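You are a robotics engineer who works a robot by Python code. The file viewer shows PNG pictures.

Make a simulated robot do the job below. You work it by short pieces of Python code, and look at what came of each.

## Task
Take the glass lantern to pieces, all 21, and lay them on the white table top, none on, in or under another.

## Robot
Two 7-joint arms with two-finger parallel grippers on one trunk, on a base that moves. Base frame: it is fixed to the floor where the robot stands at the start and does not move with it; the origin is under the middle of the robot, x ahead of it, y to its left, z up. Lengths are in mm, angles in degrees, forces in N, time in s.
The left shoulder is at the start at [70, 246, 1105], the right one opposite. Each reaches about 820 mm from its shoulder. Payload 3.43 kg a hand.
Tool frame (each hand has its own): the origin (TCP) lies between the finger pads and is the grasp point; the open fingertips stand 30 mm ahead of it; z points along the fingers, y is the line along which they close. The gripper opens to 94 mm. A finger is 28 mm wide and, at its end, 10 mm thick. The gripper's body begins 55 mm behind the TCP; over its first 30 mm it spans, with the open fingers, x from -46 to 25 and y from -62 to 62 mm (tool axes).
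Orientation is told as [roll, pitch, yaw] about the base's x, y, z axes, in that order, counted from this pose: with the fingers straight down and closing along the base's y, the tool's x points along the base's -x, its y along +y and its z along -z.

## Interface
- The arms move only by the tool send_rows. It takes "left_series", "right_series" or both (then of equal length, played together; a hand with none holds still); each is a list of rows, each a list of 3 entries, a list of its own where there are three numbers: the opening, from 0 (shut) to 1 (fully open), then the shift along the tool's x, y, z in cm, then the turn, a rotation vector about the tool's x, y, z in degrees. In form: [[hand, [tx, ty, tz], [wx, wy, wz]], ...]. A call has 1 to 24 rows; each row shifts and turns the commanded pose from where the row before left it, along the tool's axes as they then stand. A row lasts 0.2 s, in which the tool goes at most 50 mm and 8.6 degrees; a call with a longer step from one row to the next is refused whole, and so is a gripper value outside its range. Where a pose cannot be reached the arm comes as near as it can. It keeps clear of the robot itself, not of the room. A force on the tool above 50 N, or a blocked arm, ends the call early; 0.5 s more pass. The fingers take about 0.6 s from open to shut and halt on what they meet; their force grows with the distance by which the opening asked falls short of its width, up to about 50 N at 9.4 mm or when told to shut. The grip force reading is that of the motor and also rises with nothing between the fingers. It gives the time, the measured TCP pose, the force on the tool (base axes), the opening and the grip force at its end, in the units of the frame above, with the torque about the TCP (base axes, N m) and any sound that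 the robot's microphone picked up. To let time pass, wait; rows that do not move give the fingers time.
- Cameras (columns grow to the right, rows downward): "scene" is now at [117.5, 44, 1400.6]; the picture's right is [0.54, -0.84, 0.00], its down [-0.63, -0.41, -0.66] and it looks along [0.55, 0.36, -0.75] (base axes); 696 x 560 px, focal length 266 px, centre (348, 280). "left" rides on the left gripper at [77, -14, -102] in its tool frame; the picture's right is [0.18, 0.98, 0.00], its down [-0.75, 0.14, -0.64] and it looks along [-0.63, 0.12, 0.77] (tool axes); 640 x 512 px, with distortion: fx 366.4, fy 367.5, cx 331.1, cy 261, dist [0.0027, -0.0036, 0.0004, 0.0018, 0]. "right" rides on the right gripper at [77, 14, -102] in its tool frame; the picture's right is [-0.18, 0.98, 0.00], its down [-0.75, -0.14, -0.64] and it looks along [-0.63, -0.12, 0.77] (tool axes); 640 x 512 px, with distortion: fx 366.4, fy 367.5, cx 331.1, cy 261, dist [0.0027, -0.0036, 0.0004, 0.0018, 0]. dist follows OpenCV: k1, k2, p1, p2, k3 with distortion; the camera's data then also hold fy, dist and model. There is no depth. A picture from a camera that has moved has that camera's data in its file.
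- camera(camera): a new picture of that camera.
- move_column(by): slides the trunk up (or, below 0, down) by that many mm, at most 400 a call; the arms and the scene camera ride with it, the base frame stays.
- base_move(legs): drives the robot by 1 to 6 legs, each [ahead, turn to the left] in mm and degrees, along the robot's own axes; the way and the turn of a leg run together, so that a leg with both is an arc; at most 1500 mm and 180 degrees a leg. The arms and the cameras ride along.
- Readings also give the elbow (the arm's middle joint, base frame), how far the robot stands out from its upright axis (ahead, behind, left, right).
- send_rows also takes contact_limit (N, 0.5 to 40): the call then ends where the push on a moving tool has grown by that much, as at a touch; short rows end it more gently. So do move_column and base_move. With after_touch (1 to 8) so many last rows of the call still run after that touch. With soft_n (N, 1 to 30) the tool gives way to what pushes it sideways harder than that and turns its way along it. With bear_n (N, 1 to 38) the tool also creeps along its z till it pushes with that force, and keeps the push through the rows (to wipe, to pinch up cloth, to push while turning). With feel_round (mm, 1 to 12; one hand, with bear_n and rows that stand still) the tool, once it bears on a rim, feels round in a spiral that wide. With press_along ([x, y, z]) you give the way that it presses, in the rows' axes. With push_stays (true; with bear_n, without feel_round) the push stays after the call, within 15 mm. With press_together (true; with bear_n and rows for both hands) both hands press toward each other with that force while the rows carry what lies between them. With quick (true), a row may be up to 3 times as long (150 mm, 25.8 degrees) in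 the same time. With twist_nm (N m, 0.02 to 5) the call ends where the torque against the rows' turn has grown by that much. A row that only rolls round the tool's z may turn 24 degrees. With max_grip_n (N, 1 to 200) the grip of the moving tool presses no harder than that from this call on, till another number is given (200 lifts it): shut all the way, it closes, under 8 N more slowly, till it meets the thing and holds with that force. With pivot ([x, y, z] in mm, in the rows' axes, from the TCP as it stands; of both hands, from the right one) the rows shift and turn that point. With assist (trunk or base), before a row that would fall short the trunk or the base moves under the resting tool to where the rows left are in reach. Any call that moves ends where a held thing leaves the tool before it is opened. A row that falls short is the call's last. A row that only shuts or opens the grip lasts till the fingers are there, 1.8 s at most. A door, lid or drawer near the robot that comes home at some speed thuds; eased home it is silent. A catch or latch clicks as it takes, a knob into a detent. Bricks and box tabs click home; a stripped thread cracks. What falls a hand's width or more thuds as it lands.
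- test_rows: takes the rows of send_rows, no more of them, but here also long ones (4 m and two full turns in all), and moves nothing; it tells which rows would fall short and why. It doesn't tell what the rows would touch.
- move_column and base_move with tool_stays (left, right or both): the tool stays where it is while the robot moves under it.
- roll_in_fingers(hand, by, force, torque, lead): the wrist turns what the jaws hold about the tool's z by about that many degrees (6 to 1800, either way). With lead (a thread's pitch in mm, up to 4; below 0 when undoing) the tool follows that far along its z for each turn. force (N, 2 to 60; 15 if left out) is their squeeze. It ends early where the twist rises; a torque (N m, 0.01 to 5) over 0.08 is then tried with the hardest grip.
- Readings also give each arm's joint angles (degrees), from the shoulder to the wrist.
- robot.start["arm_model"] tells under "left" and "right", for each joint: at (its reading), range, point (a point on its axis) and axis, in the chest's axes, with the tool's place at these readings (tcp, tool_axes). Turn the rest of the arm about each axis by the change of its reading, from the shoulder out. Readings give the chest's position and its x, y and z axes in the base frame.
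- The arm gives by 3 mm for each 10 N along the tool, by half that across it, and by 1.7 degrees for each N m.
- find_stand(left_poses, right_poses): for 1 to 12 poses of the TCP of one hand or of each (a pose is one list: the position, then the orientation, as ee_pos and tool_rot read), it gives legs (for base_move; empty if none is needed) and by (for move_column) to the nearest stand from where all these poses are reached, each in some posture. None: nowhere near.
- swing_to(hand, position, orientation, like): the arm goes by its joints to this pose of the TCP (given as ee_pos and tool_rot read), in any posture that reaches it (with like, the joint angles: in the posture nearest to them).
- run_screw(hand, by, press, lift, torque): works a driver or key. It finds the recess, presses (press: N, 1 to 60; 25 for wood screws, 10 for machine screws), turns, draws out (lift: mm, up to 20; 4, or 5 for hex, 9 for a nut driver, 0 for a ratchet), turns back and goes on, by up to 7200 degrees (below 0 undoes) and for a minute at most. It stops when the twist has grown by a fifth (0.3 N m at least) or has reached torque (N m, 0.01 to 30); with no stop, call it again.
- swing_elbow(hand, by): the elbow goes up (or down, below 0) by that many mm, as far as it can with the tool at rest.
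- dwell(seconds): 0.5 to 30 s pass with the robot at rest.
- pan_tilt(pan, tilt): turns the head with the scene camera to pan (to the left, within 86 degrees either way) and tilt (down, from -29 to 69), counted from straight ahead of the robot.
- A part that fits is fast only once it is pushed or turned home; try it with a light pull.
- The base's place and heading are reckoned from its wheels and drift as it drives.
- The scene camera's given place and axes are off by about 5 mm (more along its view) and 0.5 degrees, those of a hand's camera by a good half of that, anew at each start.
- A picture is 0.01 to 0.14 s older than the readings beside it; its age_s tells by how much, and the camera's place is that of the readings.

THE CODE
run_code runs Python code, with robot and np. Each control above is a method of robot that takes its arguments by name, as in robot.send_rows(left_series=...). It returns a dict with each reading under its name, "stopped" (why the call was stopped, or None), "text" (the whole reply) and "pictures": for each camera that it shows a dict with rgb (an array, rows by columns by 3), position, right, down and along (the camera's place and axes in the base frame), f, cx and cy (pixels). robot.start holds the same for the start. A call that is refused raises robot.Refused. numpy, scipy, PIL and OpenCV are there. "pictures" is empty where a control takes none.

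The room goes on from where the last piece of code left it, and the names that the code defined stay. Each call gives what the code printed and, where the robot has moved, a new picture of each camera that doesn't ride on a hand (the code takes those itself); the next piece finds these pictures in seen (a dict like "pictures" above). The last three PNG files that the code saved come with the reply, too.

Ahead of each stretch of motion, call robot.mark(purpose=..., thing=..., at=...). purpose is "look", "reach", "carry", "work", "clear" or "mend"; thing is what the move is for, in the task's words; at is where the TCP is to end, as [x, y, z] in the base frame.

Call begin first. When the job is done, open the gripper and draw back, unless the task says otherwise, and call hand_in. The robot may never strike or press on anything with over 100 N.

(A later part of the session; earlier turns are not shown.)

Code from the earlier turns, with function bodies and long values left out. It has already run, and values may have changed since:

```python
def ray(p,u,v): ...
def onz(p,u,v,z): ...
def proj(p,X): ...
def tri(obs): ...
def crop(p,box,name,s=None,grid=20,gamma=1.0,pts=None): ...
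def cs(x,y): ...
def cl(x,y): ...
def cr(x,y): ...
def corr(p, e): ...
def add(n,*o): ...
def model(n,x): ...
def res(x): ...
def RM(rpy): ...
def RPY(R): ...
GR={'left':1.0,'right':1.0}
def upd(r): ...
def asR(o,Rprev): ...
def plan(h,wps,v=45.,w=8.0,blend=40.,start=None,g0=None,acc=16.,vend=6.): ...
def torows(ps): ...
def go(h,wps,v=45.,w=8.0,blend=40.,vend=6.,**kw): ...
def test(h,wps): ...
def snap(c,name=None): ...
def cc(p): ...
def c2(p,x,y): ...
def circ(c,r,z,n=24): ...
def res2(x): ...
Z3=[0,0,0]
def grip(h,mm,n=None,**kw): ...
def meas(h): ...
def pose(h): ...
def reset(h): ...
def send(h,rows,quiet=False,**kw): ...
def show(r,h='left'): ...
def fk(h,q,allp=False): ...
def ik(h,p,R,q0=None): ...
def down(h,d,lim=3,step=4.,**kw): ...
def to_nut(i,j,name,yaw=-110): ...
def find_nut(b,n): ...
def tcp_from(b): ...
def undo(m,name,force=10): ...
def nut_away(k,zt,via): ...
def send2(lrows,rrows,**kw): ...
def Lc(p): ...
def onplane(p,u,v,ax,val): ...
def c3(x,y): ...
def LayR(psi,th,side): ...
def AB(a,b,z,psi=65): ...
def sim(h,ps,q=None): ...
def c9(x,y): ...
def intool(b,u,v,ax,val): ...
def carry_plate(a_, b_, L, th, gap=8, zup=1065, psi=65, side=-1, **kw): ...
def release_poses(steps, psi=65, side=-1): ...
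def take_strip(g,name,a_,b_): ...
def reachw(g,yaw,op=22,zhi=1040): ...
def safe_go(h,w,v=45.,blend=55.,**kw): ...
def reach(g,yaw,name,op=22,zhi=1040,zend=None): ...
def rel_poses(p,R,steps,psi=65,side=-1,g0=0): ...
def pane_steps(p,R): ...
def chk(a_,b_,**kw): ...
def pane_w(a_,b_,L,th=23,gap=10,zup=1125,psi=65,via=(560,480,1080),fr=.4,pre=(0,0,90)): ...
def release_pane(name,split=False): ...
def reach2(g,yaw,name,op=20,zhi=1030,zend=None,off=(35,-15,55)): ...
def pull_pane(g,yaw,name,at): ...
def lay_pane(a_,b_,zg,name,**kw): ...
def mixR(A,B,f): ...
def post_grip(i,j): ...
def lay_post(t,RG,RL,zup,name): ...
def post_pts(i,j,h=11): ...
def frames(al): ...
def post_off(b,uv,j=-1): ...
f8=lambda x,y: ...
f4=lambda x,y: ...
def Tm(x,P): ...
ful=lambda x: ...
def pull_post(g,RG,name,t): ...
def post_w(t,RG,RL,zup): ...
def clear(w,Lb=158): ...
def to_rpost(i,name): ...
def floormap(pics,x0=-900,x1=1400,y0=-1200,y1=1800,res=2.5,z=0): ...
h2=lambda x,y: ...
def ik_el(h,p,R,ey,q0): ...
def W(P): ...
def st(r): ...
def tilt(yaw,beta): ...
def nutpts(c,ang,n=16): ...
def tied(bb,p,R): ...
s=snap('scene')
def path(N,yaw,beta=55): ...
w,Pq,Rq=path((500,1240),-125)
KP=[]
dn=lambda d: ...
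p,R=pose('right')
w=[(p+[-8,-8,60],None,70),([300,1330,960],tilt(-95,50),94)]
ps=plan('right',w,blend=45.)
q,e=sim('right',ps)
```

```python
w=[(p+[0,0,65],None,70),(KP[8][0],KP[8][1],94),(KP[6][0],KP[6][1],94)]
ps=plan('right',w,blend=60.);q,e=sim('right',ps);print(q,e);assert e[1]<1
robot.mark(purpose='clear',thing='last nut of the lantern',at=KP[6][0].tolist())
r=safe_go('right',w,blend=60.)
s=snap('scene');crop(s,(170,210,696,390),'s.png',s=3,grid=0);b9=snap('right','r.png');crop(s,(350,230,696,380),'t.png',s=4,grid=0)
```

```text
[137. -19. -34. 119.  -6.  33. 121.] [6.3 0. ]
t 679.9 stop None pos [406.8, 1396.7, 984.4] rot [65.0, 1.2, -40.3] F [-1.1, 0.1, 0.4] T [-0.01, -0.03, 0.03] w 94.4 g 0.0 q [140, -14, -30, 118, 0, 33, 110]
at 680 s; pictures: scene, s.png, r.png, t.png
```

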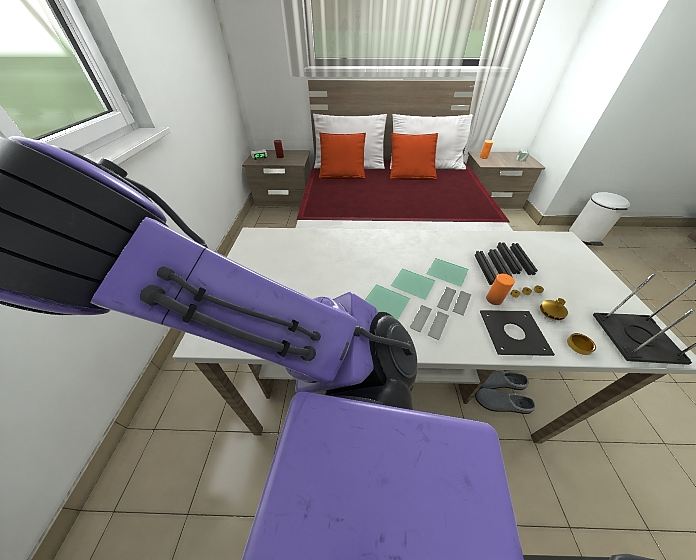

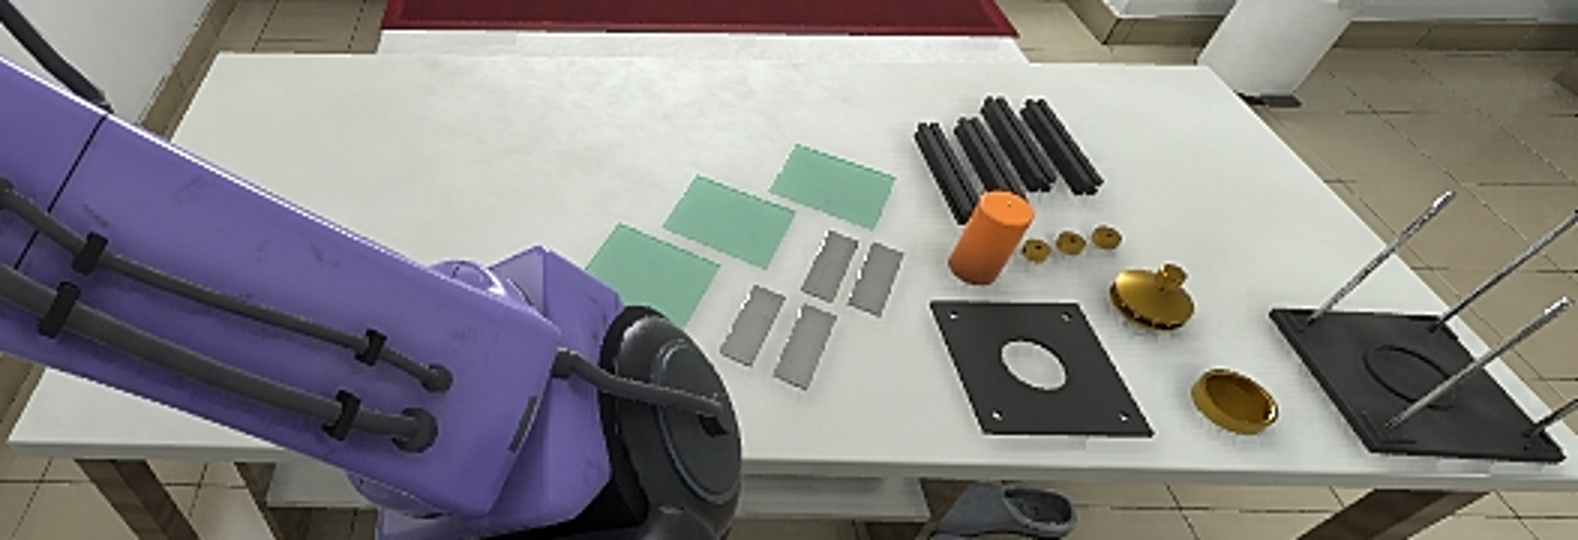

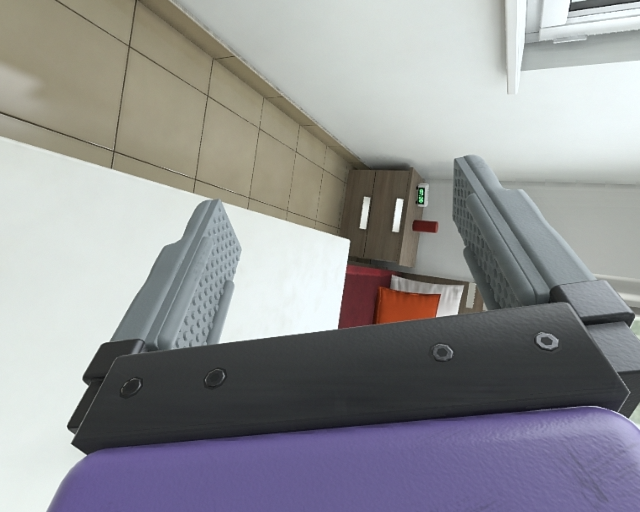

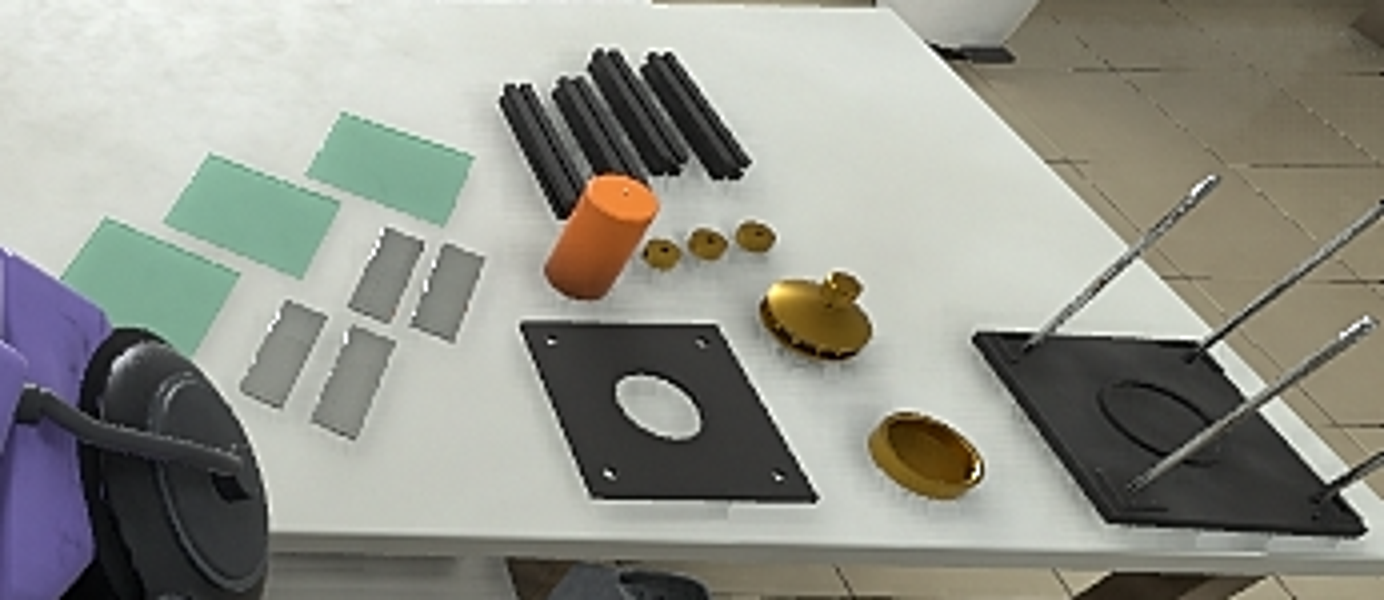

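Request:
hand_in()

```text
Handed in.
```

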